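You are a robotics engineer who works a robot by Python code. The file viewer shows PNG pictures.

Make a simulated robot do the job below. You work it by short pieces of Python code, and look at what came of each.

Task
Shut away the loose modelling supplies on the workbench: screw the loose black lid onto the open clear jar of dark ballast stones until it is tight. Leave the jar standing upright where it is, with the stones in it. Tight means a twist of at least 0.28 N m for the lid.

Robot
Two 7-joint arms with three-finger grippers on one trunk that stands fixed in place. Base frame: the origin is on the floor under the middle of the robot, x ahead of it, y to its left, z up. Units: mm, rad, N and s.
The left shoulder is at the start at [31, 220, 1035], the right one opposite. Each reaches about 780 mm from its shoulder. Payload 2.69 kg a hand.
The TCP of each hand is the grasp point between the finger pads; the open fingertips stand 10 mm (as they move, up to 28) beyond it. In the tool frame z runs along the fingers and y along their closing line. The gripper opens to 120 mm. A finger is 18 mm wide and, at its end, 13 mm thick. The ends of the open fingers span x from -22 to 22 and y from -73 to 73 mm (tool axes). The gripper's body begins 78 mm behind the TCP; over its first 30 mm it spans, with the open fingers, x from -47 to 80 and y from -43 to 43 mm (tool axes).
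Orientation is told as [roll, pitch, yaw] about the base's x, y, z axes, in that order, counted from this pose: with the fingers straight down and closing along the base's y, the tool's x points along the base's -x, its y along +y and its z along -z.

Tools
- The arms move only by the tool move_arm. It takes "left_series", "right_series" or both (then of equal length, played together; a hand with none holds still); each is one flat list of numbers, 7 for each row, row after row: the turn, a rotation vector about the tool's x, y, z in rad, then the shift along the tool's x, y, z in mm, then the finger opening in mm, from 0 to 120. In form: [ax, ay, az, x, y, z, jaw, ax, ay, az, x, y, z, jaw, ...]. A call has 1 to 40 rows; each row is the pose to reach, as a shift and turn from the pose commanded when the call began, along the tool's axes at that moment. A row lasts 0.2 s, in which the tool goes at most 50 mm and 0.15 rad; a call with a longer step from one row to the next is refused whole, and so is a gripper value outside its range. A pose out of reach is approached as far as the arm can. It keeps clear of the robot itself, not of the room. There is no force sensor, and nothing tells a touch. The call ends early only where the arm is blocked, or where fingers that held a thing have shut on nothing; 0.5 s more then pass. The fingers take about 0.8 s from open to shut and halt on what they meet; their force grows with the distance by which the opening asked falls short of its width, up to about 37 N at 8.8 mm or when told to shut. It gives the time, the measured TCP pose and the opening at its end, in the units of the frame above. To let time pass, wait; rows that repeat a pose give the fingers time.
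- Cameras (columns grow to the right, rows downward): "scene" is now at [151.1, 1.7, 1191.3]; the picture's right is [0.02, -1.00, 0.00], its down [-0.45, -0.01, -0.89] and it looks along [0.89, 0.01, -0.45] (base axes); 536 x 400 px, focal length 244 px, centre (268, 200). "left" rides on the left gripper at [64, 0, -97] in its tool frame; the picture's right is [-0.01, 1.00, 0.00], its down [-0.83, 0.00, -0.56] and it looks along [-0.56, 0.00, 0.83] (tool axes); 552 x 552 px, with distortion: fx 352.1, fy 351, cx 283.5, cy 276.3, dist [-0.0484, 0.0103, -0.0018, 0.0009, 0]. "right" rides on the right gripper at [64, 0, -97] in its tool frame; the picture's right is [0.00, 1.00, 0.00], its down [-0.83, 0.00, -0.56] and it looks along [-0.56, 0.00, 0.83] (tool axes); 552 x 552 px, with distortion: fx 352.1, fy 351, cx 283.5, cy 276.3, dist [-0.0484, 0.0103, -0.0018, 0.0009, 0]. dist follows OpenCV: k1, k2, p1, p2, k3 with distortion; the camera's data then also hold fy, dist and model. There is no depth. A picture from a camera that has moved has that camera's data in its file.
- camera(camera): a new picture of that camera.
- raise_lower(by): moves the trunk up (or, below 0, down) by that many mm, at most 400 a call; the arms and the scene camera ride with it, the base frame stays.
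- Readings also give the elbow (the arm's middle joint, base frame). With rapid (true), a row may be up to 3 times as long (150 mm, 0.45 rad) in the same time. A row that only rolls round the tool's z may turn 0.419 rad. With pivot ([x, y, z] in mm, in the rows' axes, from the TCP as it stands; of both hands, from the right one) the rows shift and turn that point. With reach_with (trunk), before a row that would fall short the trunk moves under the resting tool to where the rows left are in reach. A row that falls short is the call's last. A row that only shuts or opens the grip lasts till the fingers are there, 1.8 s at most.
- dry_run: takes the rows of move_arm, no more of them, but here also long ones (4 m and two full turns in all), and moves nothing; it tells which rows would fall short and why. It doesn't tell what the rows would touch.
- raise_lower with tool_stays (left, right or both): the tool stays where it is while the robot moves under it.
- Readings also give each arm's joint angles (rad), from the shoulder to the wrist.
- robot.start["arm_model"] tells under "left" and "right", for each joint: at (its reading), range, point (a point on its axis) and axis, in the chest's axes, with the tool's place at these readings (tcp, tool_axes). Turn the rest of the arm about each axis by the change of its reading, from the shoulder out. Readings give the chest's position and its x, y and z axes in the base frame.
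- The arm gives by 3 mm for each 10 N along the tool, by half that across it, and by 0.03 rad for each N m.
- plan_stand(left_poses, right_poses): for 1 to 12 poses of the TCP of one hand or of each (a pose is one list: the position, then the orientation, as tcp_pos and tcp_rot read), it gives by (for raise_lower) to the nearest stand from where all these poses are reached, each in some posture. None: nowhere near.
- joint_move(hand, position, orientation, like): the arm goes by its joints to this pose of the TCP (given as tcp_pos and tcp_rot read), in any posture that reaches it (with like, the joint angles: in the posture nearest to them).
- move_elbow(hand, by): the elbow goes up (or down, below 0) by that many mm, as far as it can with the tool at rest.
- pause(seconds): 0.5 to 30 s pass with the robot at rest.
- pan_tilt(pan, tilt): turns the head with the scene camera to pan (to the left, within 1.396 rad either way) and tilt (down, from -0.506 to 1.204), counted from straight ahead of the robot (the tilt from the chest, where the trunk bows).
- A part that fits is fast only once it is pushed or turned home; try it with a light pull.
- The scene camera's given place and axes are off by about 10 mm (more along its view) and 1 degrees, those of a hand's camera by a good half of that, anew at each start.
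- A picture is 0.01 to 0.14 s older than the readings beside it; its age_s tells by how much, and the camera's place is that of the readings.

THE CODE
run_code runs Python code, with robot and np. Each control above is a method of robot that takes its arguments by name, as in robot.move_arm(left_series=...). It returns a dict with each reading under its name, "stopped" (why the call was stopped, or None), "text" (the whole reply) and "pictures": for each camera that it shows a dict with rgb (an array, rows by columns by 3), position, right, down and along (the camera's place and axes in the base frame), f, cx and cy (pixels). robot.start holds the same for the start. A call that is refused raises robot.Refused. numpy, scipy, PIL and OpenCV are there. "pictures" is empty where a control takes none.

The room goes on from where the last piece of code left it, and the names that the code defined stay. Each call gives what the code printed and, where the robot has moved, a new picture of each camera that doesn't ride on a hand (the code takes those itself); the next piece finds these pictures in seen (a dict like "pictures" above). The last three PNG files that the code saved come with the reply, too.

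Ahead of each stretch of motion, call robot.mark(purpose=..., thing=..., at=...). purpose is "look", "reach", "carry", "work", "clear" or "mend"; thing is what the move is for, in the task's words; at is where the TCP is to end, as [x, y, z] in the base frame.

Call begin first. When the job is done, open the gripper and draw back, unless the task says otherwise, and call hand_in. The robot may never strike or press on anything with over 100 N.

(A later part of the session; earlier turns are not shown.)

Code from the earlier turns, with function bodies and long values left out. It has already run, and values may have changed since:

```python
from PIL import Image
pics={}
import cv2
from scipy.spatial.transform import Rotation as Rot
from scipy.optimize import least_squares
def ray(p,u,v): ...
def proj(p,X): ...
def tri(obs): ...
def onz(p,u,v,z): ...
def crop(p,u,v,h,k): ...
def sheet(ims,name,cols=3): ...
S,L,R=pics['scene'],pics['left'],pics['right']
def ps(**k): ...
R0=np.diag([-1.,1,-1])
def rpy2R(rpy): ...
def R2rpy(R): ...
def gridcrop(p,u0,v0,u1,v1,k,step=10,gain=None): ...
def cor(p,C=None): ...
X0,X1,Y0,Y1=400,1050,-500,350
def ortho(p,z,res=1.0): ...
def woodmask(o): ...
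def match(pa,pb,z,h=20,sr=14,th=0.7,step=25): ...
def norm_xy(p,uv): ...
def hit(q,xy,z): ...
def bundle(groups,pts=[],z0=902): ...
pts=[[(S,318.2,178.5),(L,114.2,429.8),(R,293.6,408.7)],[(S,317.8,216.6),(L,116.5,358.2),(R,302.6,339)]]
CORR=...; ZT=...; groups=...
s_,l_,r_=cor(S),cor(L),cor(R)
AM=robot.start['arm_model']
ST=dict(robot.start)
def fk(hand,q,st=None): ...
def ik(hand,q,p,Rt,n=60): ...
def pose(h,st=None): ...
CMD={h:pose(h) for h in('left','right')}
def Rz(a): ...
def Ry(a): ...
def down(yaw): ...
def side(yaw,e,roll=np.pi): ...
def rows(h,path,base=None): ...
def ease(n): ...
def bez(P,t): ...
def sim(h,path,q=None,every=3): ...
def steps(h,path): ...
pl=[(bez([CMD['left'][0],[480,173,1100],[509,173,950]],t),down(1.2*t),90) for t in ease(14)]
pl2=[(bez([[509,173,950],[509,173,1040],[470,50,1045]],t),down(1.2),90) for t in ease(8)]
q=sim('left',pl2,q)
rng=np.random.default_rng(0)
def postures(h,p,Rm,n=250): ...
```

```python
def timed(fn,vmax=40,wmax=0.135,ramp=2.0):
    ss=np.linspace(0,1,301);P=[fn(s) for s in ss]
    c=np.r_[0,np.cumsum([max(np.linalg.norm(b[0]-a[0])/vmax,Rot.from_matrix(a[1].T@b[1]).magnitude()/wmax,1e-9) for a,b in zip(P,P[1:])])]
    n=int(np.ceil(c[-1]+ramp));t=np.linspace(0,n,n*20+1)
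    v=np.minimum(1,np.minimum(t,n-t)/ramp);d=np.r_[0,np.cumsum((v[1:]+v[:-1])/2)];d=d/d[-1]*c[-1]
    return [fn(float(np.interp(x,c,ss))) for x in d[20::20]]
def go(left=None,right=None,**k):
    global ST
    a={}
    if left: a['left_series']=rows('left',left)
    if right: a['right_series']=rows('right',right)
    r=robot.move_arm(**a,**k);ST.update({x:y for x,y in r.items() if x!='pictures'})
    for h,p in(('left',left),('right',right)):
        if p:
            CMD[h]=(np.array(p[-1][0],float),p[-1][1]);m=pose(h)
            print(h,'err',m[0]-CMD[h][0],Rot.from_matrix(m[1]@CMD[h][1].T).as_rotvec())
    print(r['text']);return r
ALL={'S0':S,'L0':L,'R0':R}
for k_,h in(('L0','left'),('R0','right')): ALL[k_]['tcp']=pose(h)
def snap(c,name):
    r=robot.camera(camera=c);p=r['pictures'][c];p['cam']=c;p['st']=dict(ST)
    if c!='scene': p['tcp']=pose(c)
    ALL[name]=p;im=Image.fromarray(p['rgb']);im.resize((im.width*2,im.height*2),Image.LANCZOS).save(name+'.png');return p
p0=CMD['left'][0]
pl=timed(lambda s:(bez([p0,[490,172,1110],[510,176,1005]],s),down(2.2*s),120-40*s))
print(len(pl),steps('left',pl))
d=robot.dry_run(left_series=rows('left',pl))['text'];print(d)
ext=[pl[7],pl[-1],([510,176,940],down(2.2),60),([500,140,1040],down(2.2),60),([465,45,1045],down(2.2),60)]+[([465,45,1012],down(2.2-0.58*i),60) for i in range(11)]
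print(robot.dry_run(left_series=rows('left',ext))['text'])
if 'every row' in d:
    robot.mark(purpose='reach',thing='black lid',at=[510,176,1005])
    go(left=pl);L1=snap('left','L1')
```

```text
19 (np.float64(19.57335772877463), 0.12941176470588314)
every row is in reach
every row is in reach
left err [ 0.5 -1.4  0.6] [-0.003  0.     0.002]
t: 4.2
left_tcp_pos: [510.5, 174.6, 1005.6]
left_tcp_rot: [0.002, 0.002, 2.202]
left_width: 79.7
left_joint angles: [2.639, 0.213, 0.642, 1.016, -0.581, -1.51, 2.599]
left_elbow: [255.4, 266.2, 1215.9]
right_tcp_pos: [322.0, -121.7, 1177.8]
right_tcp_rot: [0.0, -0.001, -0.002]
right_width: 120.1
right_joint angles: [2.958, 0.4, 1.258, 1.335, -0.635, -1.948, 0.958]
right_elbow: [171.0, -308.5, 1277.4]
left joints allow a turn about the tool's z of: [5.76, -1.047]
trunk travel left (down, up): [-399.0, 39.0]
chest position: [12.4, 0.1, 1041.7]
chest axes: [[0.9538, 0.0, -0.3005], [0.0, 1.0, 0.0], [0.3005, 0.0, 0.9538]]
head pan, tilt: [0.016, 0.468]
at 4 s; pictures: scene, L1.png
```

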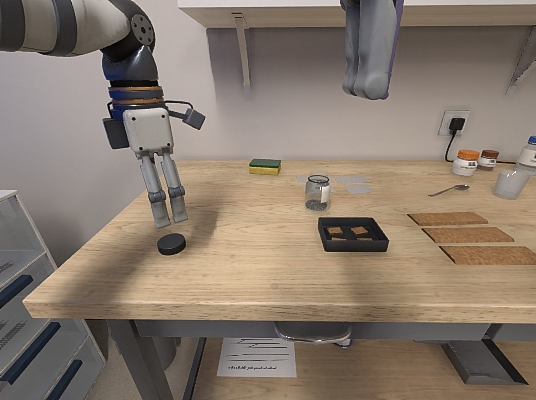

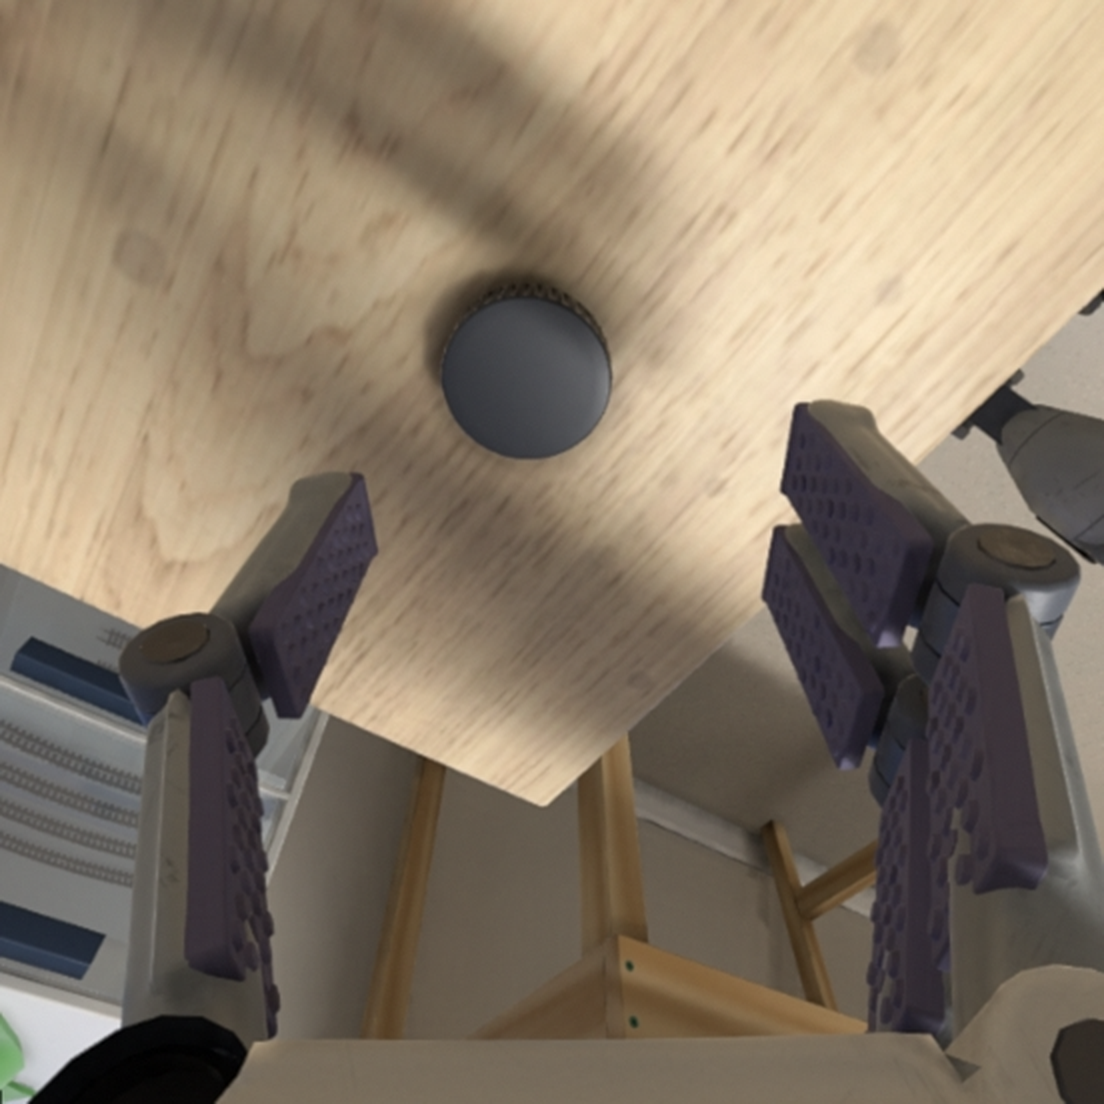

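```python
S1=seen['scene'];S1['cam']='scene';ALL['S1']=S1
def woodmask(o):
    o=o.astype(float);return (o[...,0]>90)&(o[...,0]-o[...,2]>18)&(o[...,0]-o[...,1]<45)
g2=[match(L,L1,ZT,h=14,step=14,th=.6),match(R,L1,ZT,h=14,step=14,th=.6),match(S,L1,ZT,h=14,step=14,th=.55)]
print([len(g) for g in g2])
groups+=g2
ZT,CORR,P,sd,rms=bundle(groups,pts,ZT);print(ZT,CORR,P,sd,rms)
gridcrop(L1,205,125,325,245,8,gain=.7).save('a.png')
gridcrop(S1,90,10,220,270,4,step=20).save('b.png')
```

```text
[45, 0, 40]
905.6706542678432 {'scene': array([ 3.241,  1.407, 18.371, -0.006,  0.001,  0.004]), 'left': array([-0.275, -1.033, -5.323,  0.007, -0.002,  0.007]), 'right': array([-2.732, -0.404, -0.206,  0.004,  0.004, -0.003])} [[ 671.742 -105.033  977.03 ]
 [ 584.504  -94.318  931.194]] [2.915 1.411 2.528 1.977 0.001 0.004 0.002 0.901 1.689 2.56  0.002 0.003 0.004 1.46  1.94  2.745 0.002 0.003 0.004 2.453 1.782 3.05  1.985 1.512
 3.126] 0.26382708477601613
at 4 s; pictures: a.png, b.png
```

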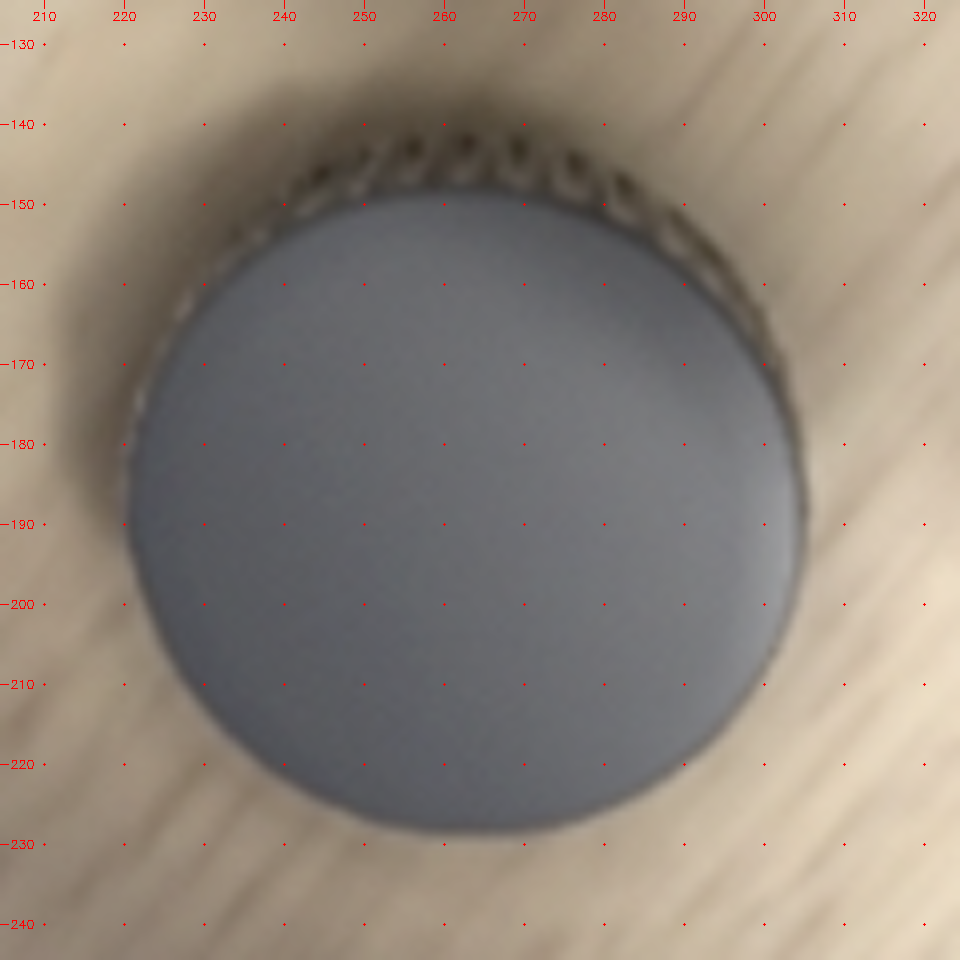

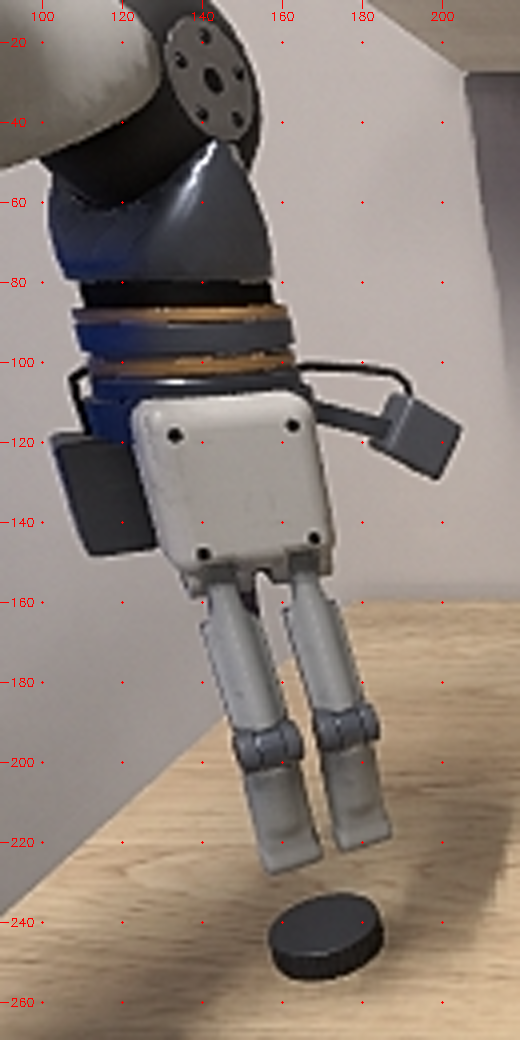

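```python
sheet([gridcrop(L,90,235,150,335,6,gain=.7),gridcrop(L,430,205,500,330,6,gain=.7),gridcrop(L1,150,220,210,320,6,gain=.7),gridcrop(L1,370,190,430,315,6,gain=.7)],'a.png',4)
sheet([gridcrop(R,90,235,150,335,6,gain=.7),gridcrop(R,440,205,510,335,6,gain=.7)],'b.png',4)
sheet([gridcrop(L,305,282,360,335,10,gain=.7),gridcrop(S,150,225,195,262,12,gain=.7)],'c.png',4)
```

```text
at 4 s; pictures: a.png, b.png, c.png
```

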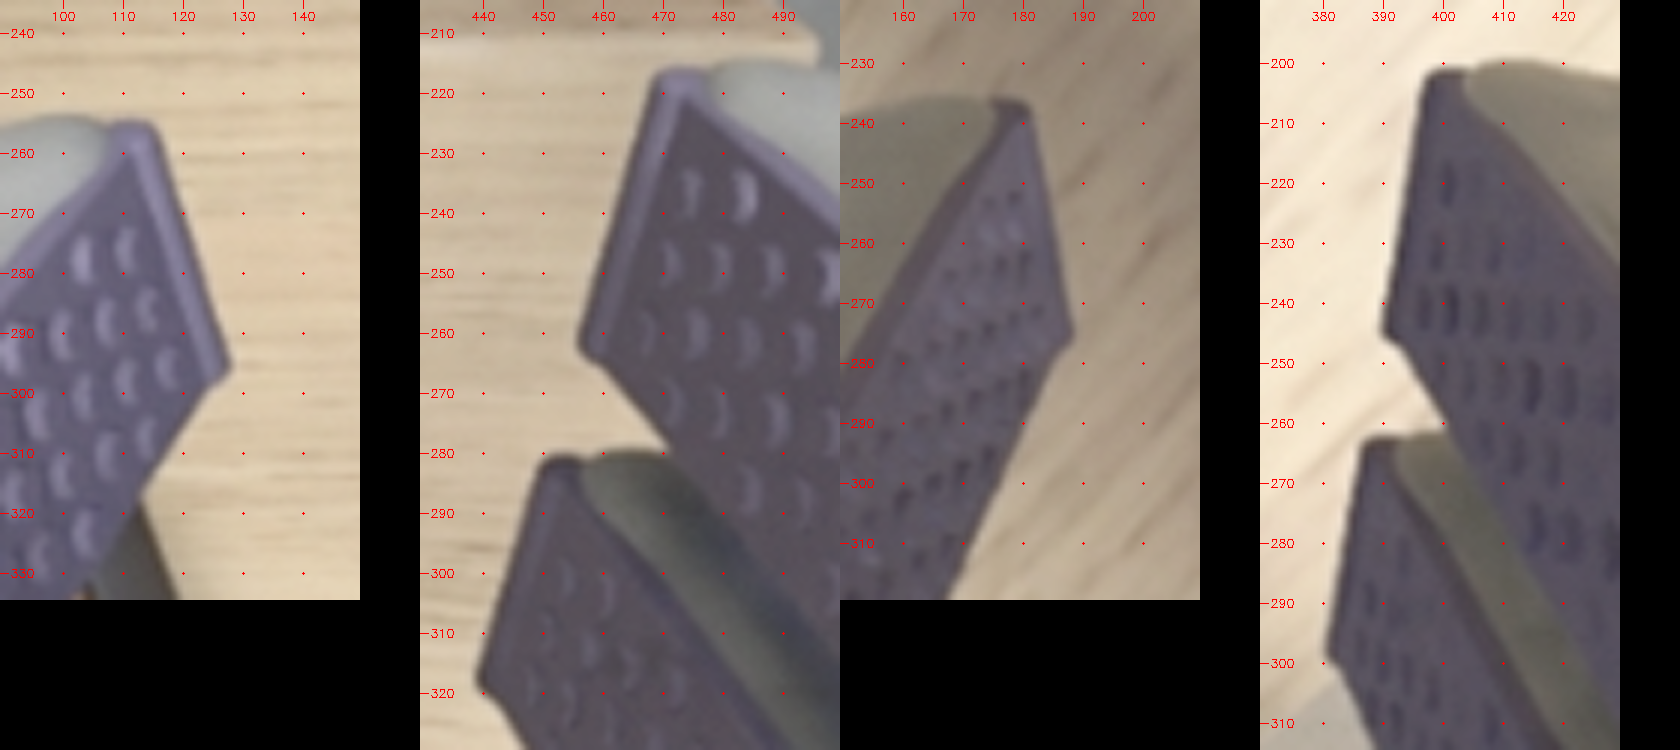

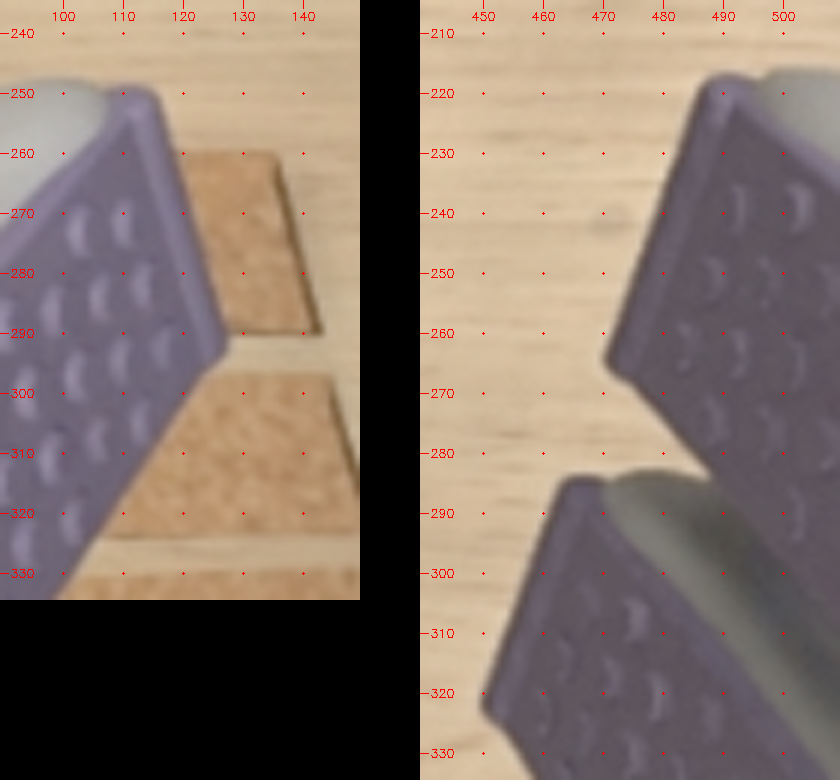

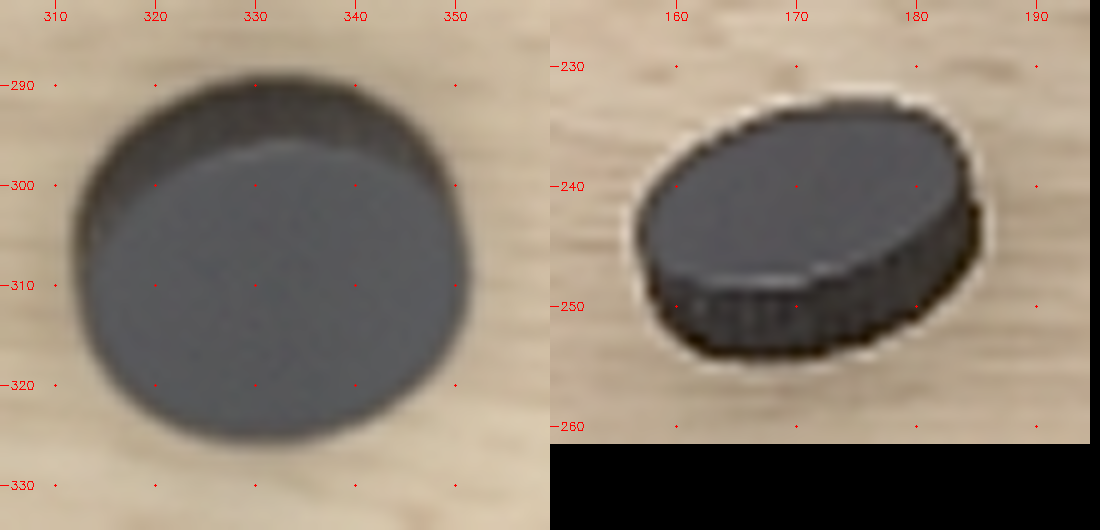

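```python
def bundle2(groups,extra,par0,verbose=True):
    G=[(g[0][0],norm_xy(g[0][0],[m[1] for m in g]),g[0][2],norm_xy(g[0][2],[m[3] for m in g])) for g in groups if len(g)>2]
    names=list(par0);sz=[np.size(par0[n]) for n in names]
    def unpack(x):
        C={c:x[6*i:6+6*i] for i,c in enumerate(['scene','left','right'])};o=18;Q={}
        for n,k in zip(names,sz): Q[n]=x[o] if k==1 else x[o:o+k];o+=k
        return C,Q
    def f(x):
        C,Q=unpack(x);r=[]
        for pa,a,pb,b in G:
            w=(0.5 if 'scene' in(pa['cam'],pb['cam']) else 1)*min(1,np.sqrt(40/len(a)))
            r.append(w*(hit(cor(pa,C),a,Q['zt'])-hit(cor(pb,C),b,Q['zt']))[:,:2].ravel()/0.7)
        for e in extra: r.append(np.ravel(e(C,Q)))
        r=np.concatenate(r);r=np.sign(r)*np.sqrt(2*(np.sqrt(1+r*r)-1))
        return np.r_[r,C['scene']/[6,6,15,.012,.012,.012],C['left']/[3.5,3.5,7,.007,.007,.007],C['right']/[3.5,3.5,7,.007,.007,.007]]
    x0=np.concatenate([CORR['scene'],CORR['left'],CORR['right']]+[np.ravel(par0[n]) for n in names]).astype(float)
    s=least_squares(f,x0,x_scale='jac');sd=np.sqrt(np.diag(np.linalg.pinv(s.jac.T@s.jac)))
    C,Q=unpack(s.x);Cs,Qs=unpack(sd)
    if verbose:
        for c in C: print(c,C[c],'+-',Cs[c])
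        for n in Q: print(n,np.round(Q[n],2),'+-',np.round(Qs[n],2))
        print('rms',np.sqrt(np.mean(s.fun**2)),[round(float(np.sqrt(np.mean(np.square(e(C,Q))))),2) for e in extra])
    return C,Q
def tipres(p,w,zname,uv):
    def e(C,Q):
        a,b=Q['pad'];z=Q[zname];y=w/2+Q['dy']
        T=np.array([[a,-y,z],[-a,-y,z],[b+a,y,z],[b-a,y,z],[-b+a,y,z],[-b-a,y,z]])
        return (proj(cor(p,C),p['tcp'][0]+T@p['tcp'][1].T)-np.array(uv))/1.0
    return e
def circres(p,uv,cf,sig=0.4):
    xy=norm_xy(p,uv)
    def e(C,Q):
        x,y,z,r=cf(Q);H=hit(cor(p,C),xy,z);return (np.hypot(H[:,0]-x,H[:,1]-y)-r)/sig
    return e
def ptres(obs,name): return lambda C,Q: np.array([(proj(cor(p,C),Q[name])[0]-[u,v])/0.5 for p,u,v in obs])
top=lambda Q:Q['lid']; bot=lambda Q:(Q['lid'][0],Q['lid'][1],Q['zt'],Q['lid'][3])
extra=[tipres(L,120,'z120',[(115.3,254.5),(128.5,296),(468.5,215.7),(455.3,263),(449,280.3),(438.3,319)]),
 tipres(R,120.1,'z120',[(115.3,249),(128,293),(486.5,216.7),(469.7,265.5),(463,283.7),(449,323)]),
 tipres(L1,79.7,'z80',[(181,236),(188.7,276),(396.7,201.3),(389.7,245.5),(386.3,262.3),(380.3,299.5)]),
 lambda C,Q:[(Q['z120']-10)/0.7,Q['dy']/1.0,(Q['pad'].sum()-21.5)/0.7],
 circres(L1,[(220.4,188),(263,147.8),(305.4,189),(264,229),(230,211.5),(290,219),(240,221.7),(300,205),(230,162),(240,153.5),(290,157)],top),
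 circres(L,[(312.3,311),(351.3,310),(330,326),(333,295),(320,323.5),(345,320.3)],top,.7),
 circres(L,[(332,288.6),(320,292),(345,294)],bot,.7),
 circres(S,[(156.7,243.5),(175,233),(184.5,239),(167,248.5)],top,1),
 circres(S,[(167,254.7),(180,250.8)],bot,1),
 ptres(pts[0],'ring'),ptres(pts[1],'tray')]
PAR=dict(zt=ZT,pad=[8.5,12.5],z120=10,z80=20,dy=0,lid=[515,180,920,22.5],ring=P[0],tray=P[1])
CORR,PAR=bundle2(groups,extra,PAR);ZT=PAR['zt']
```

```text
scene [ 4.993  6.47  18.077 -0.004  0.001  0.004] +- [0.605 0.782 0.794 0.001 0.001 0.001]
left [-1.278 -4.867 -3.243  0.005 -0.001  0.007] +- [0.337 0.454 0.885 0.001 0.001 0.001]
right [-5.154 -4.255  1.799  0.001  0.003 -0.003] +- [0.211 0.466 1.065 0.001 0.001 0.001]
zt 899.54 +- 0.9
pad [ 9.21 13.05] +- [0.12 0.14]
z120 9.67 +- 0.73
z80 24.36 +- 0.85
dy 0.39 +- 0.41
lid [520.25 178.05 913.33  23.26] +- [0.27 0.26 0.94 0.14]
ring [ 674.43 -107.57  971.56] +- [1.69 0.76 1.42]
tray [586.36 -96.71 925.21] +- [1.33 0.68 1.47]
rms 0.37542792397955804 [4.27, 0.32, 3.95, 0.72, 0.83, 0.88, 0.69, 0.39, 1.21, 0.21, 0.2]
at 4 s; pictures: none, as the robot has not moved
```

```python
for k_ in('L0','L1','R0'):
    p=ALL[k_];t,Rm=p['tcp'];print(k_,Rm.T@(p['position']-t),Rm.T@p['right'],Rm.T@p['down'],Rm.T@p['along'])
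print(extra[0](CORR,PAR),extra[2](CORR,PAR))
f_=fk('left',ST['left_joint angles']);print(f_[0],R2rpy(f_[1]))
r=robot.camera(camera='left');print(r['text']);print(r['pictures']['left']['position'],L1['position'])
```

```text
L0 [ 64.105  -1.51  -97.202] [-0.007  1.    -0.   ] [-0.83  -0.006 -0.558] [-0.558 -0.004  0.83 ]
L1 [ 64.07    2.788 -96.667] [-0.006  1.    -0.   ] [-0.832 -0.005 -0.554] [-0.554 -0.003  0.832]
R0 [ 64.404   0.271 -96.464] [0.01  1.    0.001] [-0.832  0.008 -0.555] [-0.555  0.005  0.832]
[[ 6.365 -0.477]
 [ 6.019 -0.238]
 [ 6.712 -0.467]
 [ 5.438 -0.417]
 [ 6.276 -0.088]
 [ 5.106 -0.937]] [[-5.239  0.254]
 [-4.962  0.147]
 [-5.99   0.076]
 [-6.172  0.483]
 [-5.51   0.469]
 [-5.514 -0.35 ]]
[ 509.713  174.89  1005.02 ] [0.003 0.    2.202]
taken
[ 546.1  121.5 1102.4] [ 546.1  121.5 1102.4]
at 4 s; pictures: none, as the robot has not moved
```

```python
def orth(M):
    U,_,Vt=np.linalg.svd(M);return U@Vt
MT=np.array([64,0,-97.])
MR={'left':orth(np.array([[-.0065,1,0],[-.831,-.0055,-.556],[-.556,-.0035,.831]]).T),'right':orth(np.array([[.004,1,0],[-.831,.003,-.556],[-.556,.002,.831]]).T)}
def fixpose(p,q=None,st=None):
    h=p['cam']
    if 'raw' not in p: p['raw']=(p['position'].copy(),np.c_[p['right'],p['down'],p['along']])
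    st=st or p['st'];f_=fk(h,st[h+'_joint angles'],st)
    Rc=orth(p['raw'][1])@MR[h].T;t,Rm=pose(h,st)
    Ra=orth(Rc+Rm+f_[1]*0.7)
    ta=(t+(p['raw'][0]-Ra@MT)+0.7*f_[0])/2.7
    print(h,'tcp',t,'from cam',p['raw'][0]-Ra@MT,'fk',f_[0],'rpy',R2rpy(Rm),R2rpy(Rc),R2rpy(f_[1]))
    p['tcp']=(ta,Ra);p['position']=ta+Ra@MT;p['right'],p['down'],p['along']=(Ra@MR[h]).T
L['st']=R['st']=dict(robot.start)
for p in(L,R,L1): fixpose(p)
CORR,PAR=bundle2(groups,extra,PAR);ZT=PAR['zt']
```

```text
left tcp [ 321.3  124.7 1143.5] from cam [ 321.305  123.077 1143.77 ] fk [ 321.45  123.46 1144.33] rpy [0.001 0.    0.003] [ 0.001 -0.002  0.002] [-0.001 -0.002  0.001]
right tcp [ 321.8 -121.7 1177.9] from cam [ 321.319 -121.276 1177.313] fk [ 322.157 -121.015 1177.687] rpy [-0.    -0.001 -0.002] [-0.001 -0.     0.004] [-0.     0.001  0.   ]
left tcp [ 510.5  174.6 1005.6] from cam [ 508.277  172.846 1005.251] fk [ 509.713  174.89  1005.02 ] rpy [0.002 0.002 2.202] [0.002 0.004 2.203] [0.003 0.    2.202]
scene [ 4.123  6.641 17.99  -0.004  0.     0.005] +- [0.577 0.769 0.71  0.001 0.001 0.001]
left [-0.779 -4.806 -3.168  0.005 -0.     0.008] +- [0.18  0.446 0.809 0.001 0.001 0.001]
right [-4.796 -4.922  2.304  0.002  0.006 -0.005] +- [0.196 0.459 0.882 0.001 0.001 0.001]
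zt 898.89 +- 0.87
pad [ 9.17 13.02] +- [0.11 0.13]
z120 9.65 +- 0.74
z80 23.22 +- 0.83
dy 0.29 +- 0.25
lid [520.54 179.4  912.79  23.32] +- [0.22 0.24 0.91 0.13]
ring [ 674.77 -106.8   970.73] +- [1.67 0.72 1.39]
tray [586.65 -95.86 924.32] +- [1.32 0.65 1.44]
rms 0.2845620879589595 [0.34, 0.26, 0.3, 0.65, 0.82, 0.84, 0.68, 0.38, 1.28, 0.22, 0.2]
at 4 s; pictures: none, as the robot has not moved
```

```python
p0=CMD['left'][0];off=L1['tcp'][0]-p0;print(off)
tgt=np.array([520.5,179.4,930.0])-off*[1,1,0]
pl=timed(lambda s:(bez([p0,[tgt[0],tgt[1],975],[tgt[0],tgt[1],955],tgt],s),down(2.2),80-18*s),vmax=20)
d=robot.dry_run(left_series=rows('left',pl))['text'];print(d,len(pl))
if 'every row' in d:
    robot.mark(purpose='reach',thing='black lid',at=[520.5,179.4,930])
    go(left=pl);L2=snap('left','L2');fixpose(L2)
```

```text
[-0.528 -1.975  0.32 ]
every row is in reach 6
left err [-0.528 -1.975  0.8  ] [-0.002  0.004  0.   ]
t: 5.9
left_tcp_pos: [520.5, 179.4, 930.8]
left_tcp_rot: [0.004, -0.001, 2.2]
left_width: 62.4
left_joint angles: [2.543, 0.223, 0.585, 1.107, -0.599, -1.323, 2.606]
left_elbow: [269.8, 269.9, 1194.7]
right_tcp_pos: [321.7, -121.7, 1178.0]
right_tcp_rot: [0.0, -0.001, -0.002]
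right_width: 120.1
right_joint angles: [2.958, 0.4, 1.258, 1.335, -0.635, -1.948, 0.958]
right_elbow: [171.0, -308.5, 1277.4]
left joints allow a turn about the tool's z of: [5.76, -1.047]
trunk travel left (down, up): [-399.0, 39.0]
chest position: [12.2, 0.1, 1041.7]
chest axes: [[0.9539, 0.0, -0.3002], [0.0, 1.0, 0.0], [0.3002, 0.0, 0.9539]]
head pan, tilt: [0.016, 0.468]
left tcp [520.5 179.4 930.8] from cam [521.45  177.495 929.857] fk [521.684 178.812 930.582] rpy [ 0.004 -0.001  2.2  ] [ 0.006 -0.     2.204] [ 0.003 -0.002  2.2  ]
at 6 s; pictures: scene, L2.png
```

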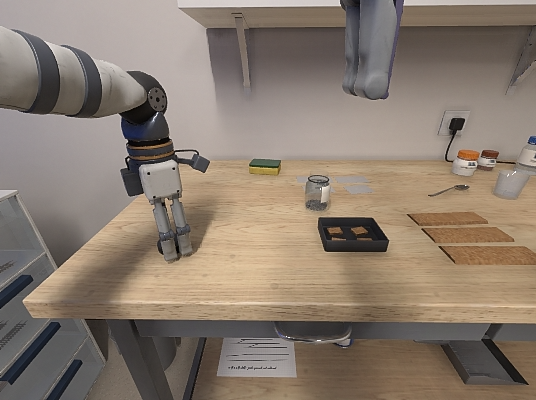

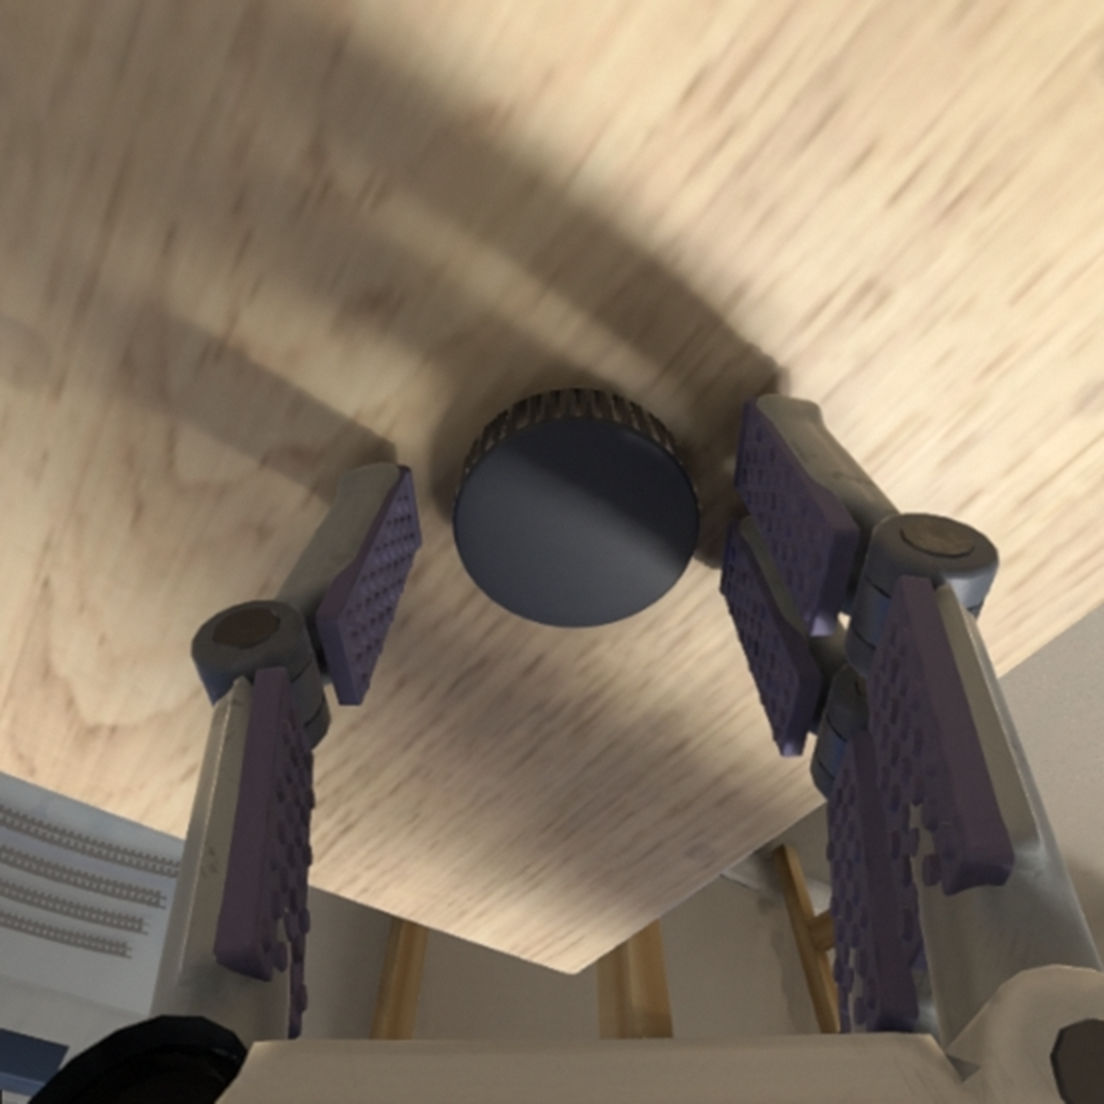

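```python
def circ(c,r,Rm=np.eye(3),n=72):
    a=np.linspace(0,2*np.pi,n,endpoint=False);return np.array(c)+np.c_[r*np.cos(a),r*np.sin(a),0*a]@Rm.T
def overlay(p,curves,box,k=6,gain=.7):
    u0,v0,u1,v1=box;a=np.array(gridcrop(p,u0,v0,u1,v1,k,step=20,gain=gain));cols=[(0,255,0),(255,255,0),(0,255,255),(255,0,255),(255,128,0)]
    for n,c in enumerate(curves):
        for u,v in proj(cor(p),c): cv2.circle(a,(int((u-u0+.5)*k),int((v-v0+.5)*k)),1,cols[n%5],-1)
    return Image.fromarray(a)
from scipy.ndimage import map_coordinates,gaussian_filter
def edges(p,curve,sr=4,idx=None):
    uv=proj(cor(p),curve);t=np.roll(uv,-1,0)-np.roll(uv,1,0);nn=np.c_[t[:,1],-t[:,0]];nn/=np.linalg.norm(nn,axis=1)[:,None]
    im=gaussian_filter(p['rgb'].astype(float),(.6,.6,0));s=np.arange(-sr,sr+.01,.1);out=[]
    for i in (range(len(uv)) if idx is None else idx):
        q=uv[i]+s[:,None]*nn[i];pr=np.stack([map_coordinates(im[...,c],[q[:,1],q[:,0]],order=3) for c in range(3)],1)
        g=np.linalg.norm(np.gradient(pr,axis=0),axis=1);out.append(q[g.argmax()])
    return np.array(out)
groups+=[match(L1,L2,ZT,h=10,sr=6,step=10,th=.7),match(L,L2,ZT,h=14,sr=6,step=10,th=.6)]
print([len(g) for g in groups])
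extra+=[circres(L2,[(226.3,259),(349.5,259),(288,313.3),(288,207.5)],top)]
CORR,PAR=bundle2(groups,extra,PAR);ZT=PAR['zt']
lid=PAR['lid'];t,Rm=L2['tcp'];print('lid top in tool',Rm.T@(lid[:3]-t),'table',t[2]-ZT)
overlay(L2,[circ(lid[:3],lid[3]),circ([lid[0],lid[1],ZT],lid[3]),t+np.array([[9.2,-31.5,26.3],[-9.2,-31.5,26.3],[22.2,31.5,26.3],[3.8,31.5,26.3],[-3.8,31.5,26.3],[-22.2,31.5,26.3]])@Rm.T],(180,175,400,330),5).save('a.png')
```

```text
[220, 296, 296, 45, 0, 40, 147, 101]
scene [ 4.122  6.277 17.262 -0.004  0.001  0.006] +- [0.583 0.785 0.669 0.001 0.001 0.001]
left [-1.174 -4.747 -4.281  0.004 -0.     0.009] +- [0.213 0.455 0.772 0.001 0.001 0.001]
right [-4.825 -5.115  1.57   0.001  0.005 -0.003] +- [0.194 0.472 0.863 0.001 0.001 0.001]
zt 899.42 +- 0.85
pad [ 9.23 13.09] +- [0.11 0.13]
z120 9.57 +- 0.76
z80 23.15 +- 0.86
dy 0.55 +- 0.24
lid [520.78 179.22 913.41  23.45] +- [0.19 0.23 0.9  0.12]
ring [ 674.38 -107.46  971.53] +- [1.67 0.7  1.37]
tray [586.24 -96.37 925.11] +- [1.32 0.63 1.44]
rms 0.32862156894456335 [0.85, 0.39, 0.76, 0.83, 0.97, 0.96, 0.74, 0.34, 1.44, 0.21, 0.22, 0.84]
lid top in tool [-0.76  -0.172 16.986] table 30.978195211198795
at 6 s; pictures: a.png
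```

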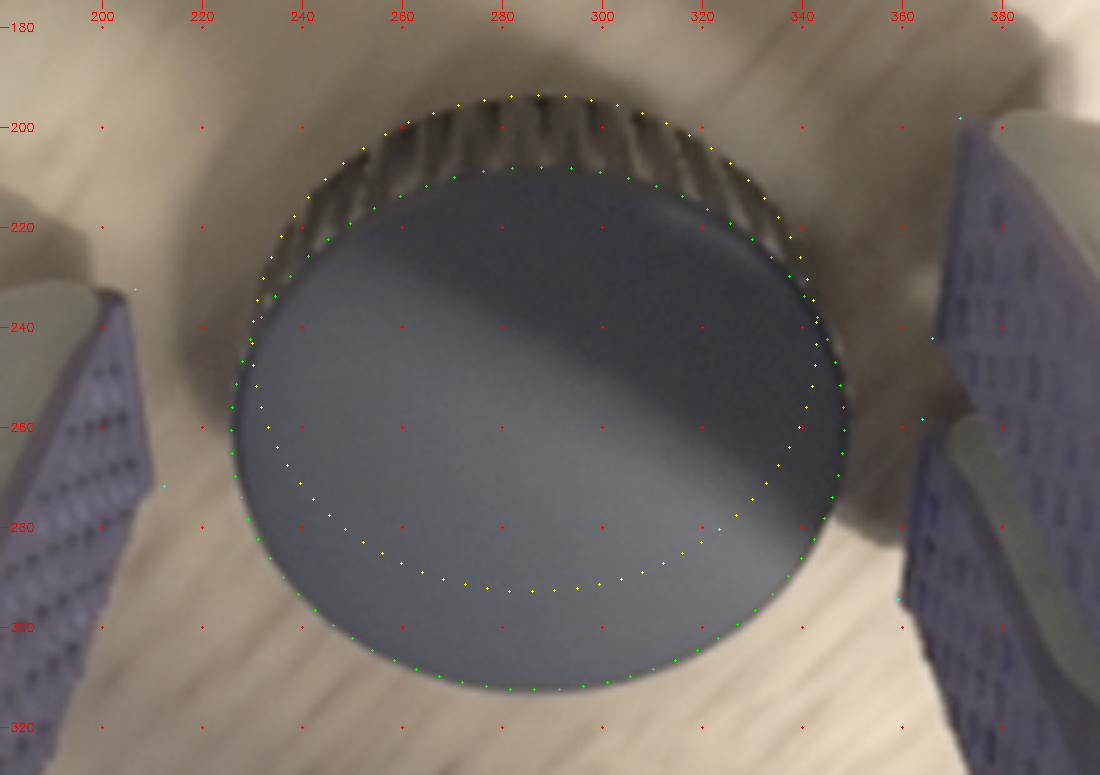

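```python
p0,Rm=CMD['left']
robot.mark(purpose='reach',thing='black lid',at=[520.8,179.2,929.7])
p1=p0+Rm@[-0.7,0,0.7]
go(left=[(p1,Rm,52),(p1,Rm,34)]);L3=snap('left','L3');fixpose(L3)
t,Rm=L3['tcp']
overlay(L3,[circ(t+Rm@[0,0,16.3],23.4,Rm),circ(t+Rm@[0,0,30.3],23.4,Rm)],(180,175,400,330),5).save('a.png')
```

```text
left err [-0.716 -1.44   1.   ] [-0.002  0.003  0.003]
t: 7.1
left_tcp_pos: [519.9, 180.5, 930.3]
left_tcp_rot: [0.004, 0.0, 2.203]
left_width: 46.3
left_joint angles: [2.546, 0.227, 0.581, 1.115, -0.599, -1.318, 2.608]
left_elbow: [269.9, 271.4, 1197.2]
right_tcp_pos: [321.8, -121.7, 1177.9]
right_tcp_rot: [0.0, -0.001, -0.002]
right_width: 120.1
right_joint angles: [2.958, 0.4, 1.257, 1.335, -0.635, -1.948, 0.958]
right_elbow: [171.0, -308.5, 1277.4]
left joints allow a turn about the tool's z of: [5.76, -1.047]
trunk travel left (down, up): [-399.0, 39.0]
chest position: [12.2, 0.1, 1041.7]
chest axes: [[0.9538, 0.0, -0.3003], [0.0, 1.0, 0.0], [0.3003, 0.0, 0.9538]]
head pan, tilt: [0.016, 0.468]
left tcp [519.9 180.5 930.3] from cam [520.717 178.131 930.197] fk [520.976 180.48  929.763] rpy [0.004 0.    2.203] [0.002 0.001 2.203] [ 0.003 -0.002  2.204]
at 7 s; pictures: scene, L3.png, a.png
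```

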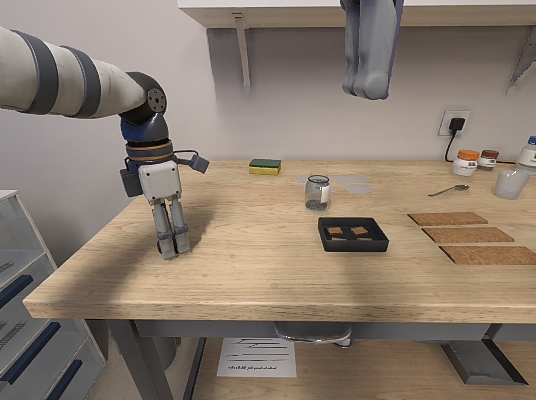

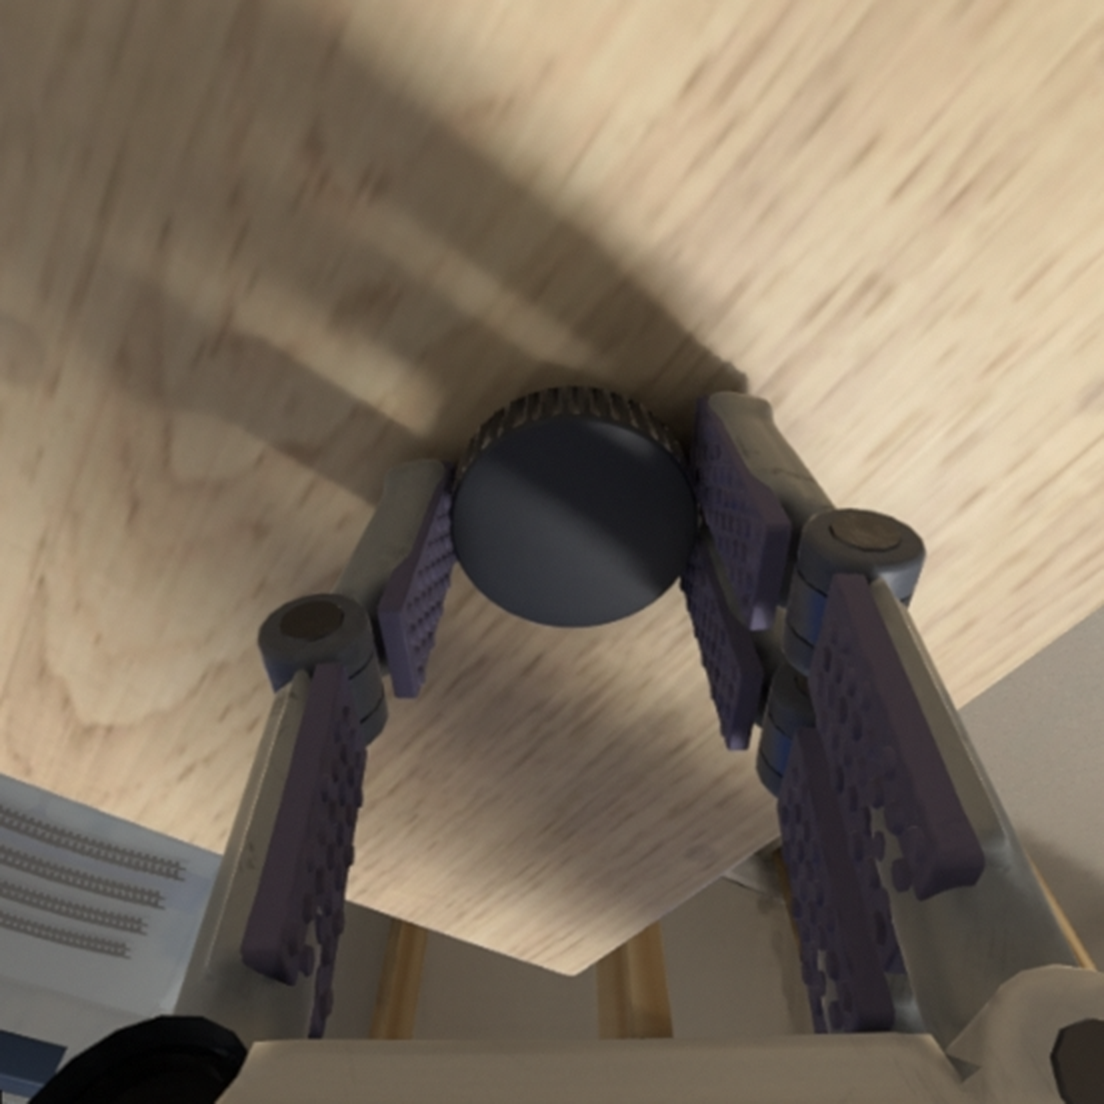

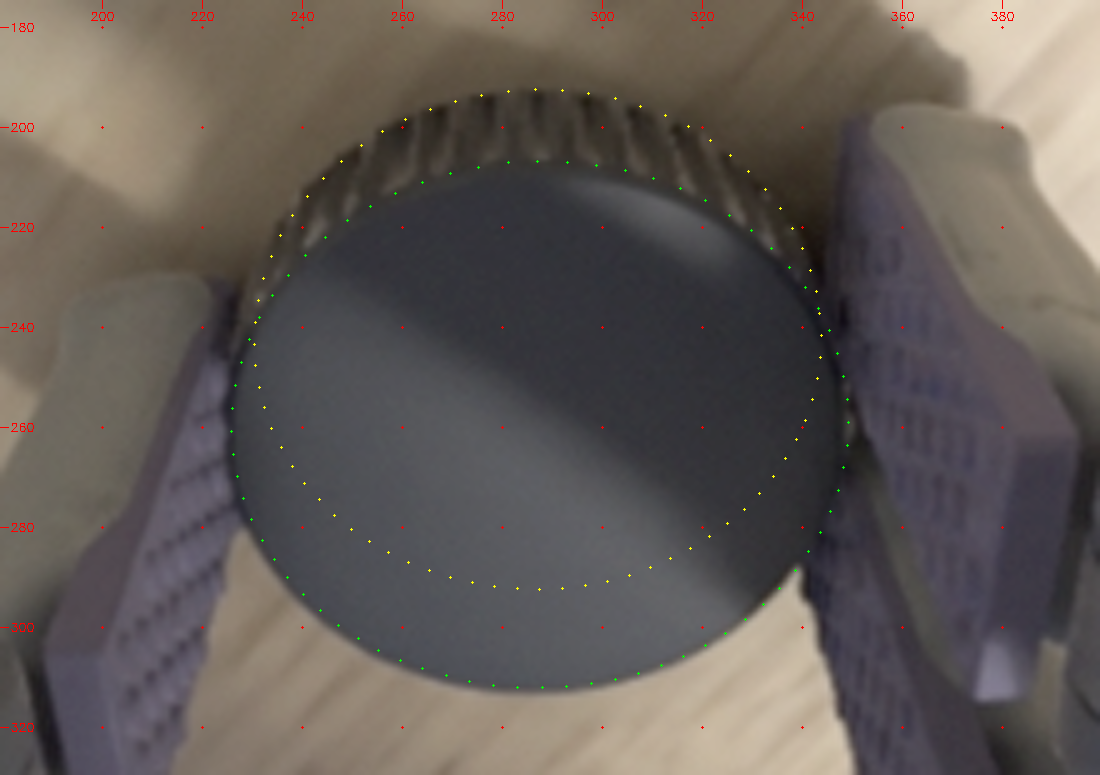

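```python
JAR=np.array([674.4,-107.5]);E=0.26;YW=-0.55
Rg=side(YW,E);pg=np.r_[JAR,ZT+38]-Rg[:,2]*8
pre=pg-Rg[:,2]*75+[0,0,35]
print(pg,pre,R2rpy(Rg))
q0=np.array(ST['right_joint angles'])
for seed in([2.03,0.06,1.22,1.2,0.54,1.53,1.82],[2.4,0,0.8,1.5,0.9,1.34,2.03]):
    q1,e=ik('right',seed,pre,Rg);print(q1,e)
    for s in np.linspace(0,1,9):
        P_,Rm,pt,_=fk('right',q0+(q1-q0)*s);print('  ',P_.round(),Rm[:,2],pt[5].round(),pt[3].round())
    pr=[(pg,Rg,90)]+[(bez([pg,[600,30,1000],[475,55,940]],t),side(YW+1.15*t,E),90) for t in ease(9)]
    sim('right',pr,q1,every=2)
q,e=ik('left',ST['left_joint angles'],np.array([500,185,1040.]),down(2.35));print(q,e,fk('left',q)[2].round())
```

```text
[ 667.809 -103.459  939.473] [606.019 -65.575 993.754] [0.    1.311 2.592]
[2.117 0.015 1.286 1.336 0.613 1.737 1.836] 2.422741899880944e-06
   [ 322. -121. 1177.] [-0.002 -0.    -1.   ] [ 323. -121. 1398.] [ 170. -309. 1278.]
   [ 360.   -7. 1161.] [ 0.02   0.415 -0.91 ] [ 355.  -99. 1361.] [ 197. -295. 1265.]
   [ 396.   89. 1176.] [ 0.059  0.752 -0.657] [ 383.  -77. 1321.] [ 222. -281. 1249.]
   [ 447.  149. 1207.] [ 0.193  0.926 -0.324] [ 405.  -55. 1278.] [ 245. -268. 1230.]
   [ 517.  164. 1226.] [ 0.434  0.9   -0.034] [ 421.  -34. 1233.] [ 266. -254. 1208.]
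   [ 590.  137. 1211.] [0.722 0.683 0.107] [ 431.  -13. 1187.] [ 283. -240. 1183.]
   [ 643.   79. 1155.] [0.943 0.326 0.066] [ 435.    7. 1141.] [ 298. -226. 1156.]
   [ 651.    5. 1073.] [ 0.99  -0.098 -0.098] [ 433.   27. 1095.] [ 309. -211. 1127.]
   [606. -66. 994.] [ 0.824 -0.505 -0.257] [ 425.   46. 1050.] [ 316. -197. 1098.]
1 [663. -94. 943.] [2.   0.03 1.21 1.13 0.52 1.49 1.82] 0.0 elbow [ 322. -202. 1063.]
3 [629. -42. 963.] [2.09 0.12 1.23 1.46 0.49 1.45 1.83] 0.0 elbow [ 319. -229. 1088.]
5 [569.  15. 969.] [2.15 0.24 1.23 1.82 0.4  1.31 1.84] 0.0 elbow [ 312. -265. 1105.]
7 [506.  47. 953.] [2.14 0.37 1.2  2.08 0.23 1.13 1.85] 0.0 elbow [ 305. -301. 1101.]
9 [475.  55. 940.] [2.12 0.43 1.17 2.17 0.12 1.04 1.85] 0.0 elbow [ 301. -318. 1092.]
[ 2.39  -0.13   0.88   1.337  1.026  1.493  2.062] 0.000982352255826635
   [ 322. -121. 1177.] [-0.002 -0.    -1.   ] [ 323. -121. 1398.] [ 170. -309. 1278.]
   [ 351.  -11. 1158.] [-0.013  0.38  -0.925] [ 353.  -95. 1362.] [ 190. -290. 1271.]
   [ 383.   83. 1164.] [ 0.018  0.698 -0.716] [ 379.  -70. 1322.] [ 210. -272. 1261.]
   [ 435.  147. 1181.] [ 0.157  0.881 -0.445] [ 400.  -47. 1280.] [ 228. -253. 1249.]
   [ 506.  170. 1188.] [ 0.409  0.887 -0.214] [ 416.  -26. 1235.] [ 245. -235. 1235.]
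   [ 581.  150. 1167.] [ 0.702  0.705 -0.101] [ 426.   -5. 1189.] [ 259. -216. 1219.]
   [ 634.   93. 1116.] [ 0.924  0.363 -0.119] [ 431.   13. 1143.] [ 272. -197. 1201.]
   [ 645.   15. 1051.] [ 0.976 -0.071 -0.206] [ 430.   30. 1096.] [ 282. -179. 1181.]
   [606. -66. 994.] [ 0.824 -0.505 -0.257] [ 424.   46. 1050.] [ 289. -161. 1161.]
1 [663. -94. 943.] [ 2.22 -0.11  0.78  1.13  0.91  1.3   2.04] 0.0 elbow [ 308. -167. 1114.]
3 [629. -42. 963.] [ 2.37 -0.06  0.81  1.46  0.81  1.23  2.13] 0.0 elbow [ 295. -183. 1157.]
5 [569.  15. 969.] [2.49 0.04 0.84 1.82 0.56 1.12 2.24] 0.0 elbow [ 280. -211. 1189.]
7 [506.  47. 953.] [2.5  0.15 0.83 2.08 0.22 1.03 2.33] 0.0 elbow [ 278. -244. 1191.]
9 [475.  55. 940.] [2.47 0.21 0.81 2.17 0.05 1.   2.35] 0.0 elbow [ 281. -261. 1182.]
[ 2.708  0.202  0.591  0.978 -0.522 -1.581  2.698] 5.196528373953515e-05 [[  31.  154. 1036.]
 [  31.  220. 1036.]
 [  89.  238. 1099.]
 [ 243.  263. 1233.]
 [ 328.  247. 1259.]
 [ 500.  185. 1260.]
 [ 500.  185. 1205.]]
at 7 s; pictures: none, as the robot has not moved
```

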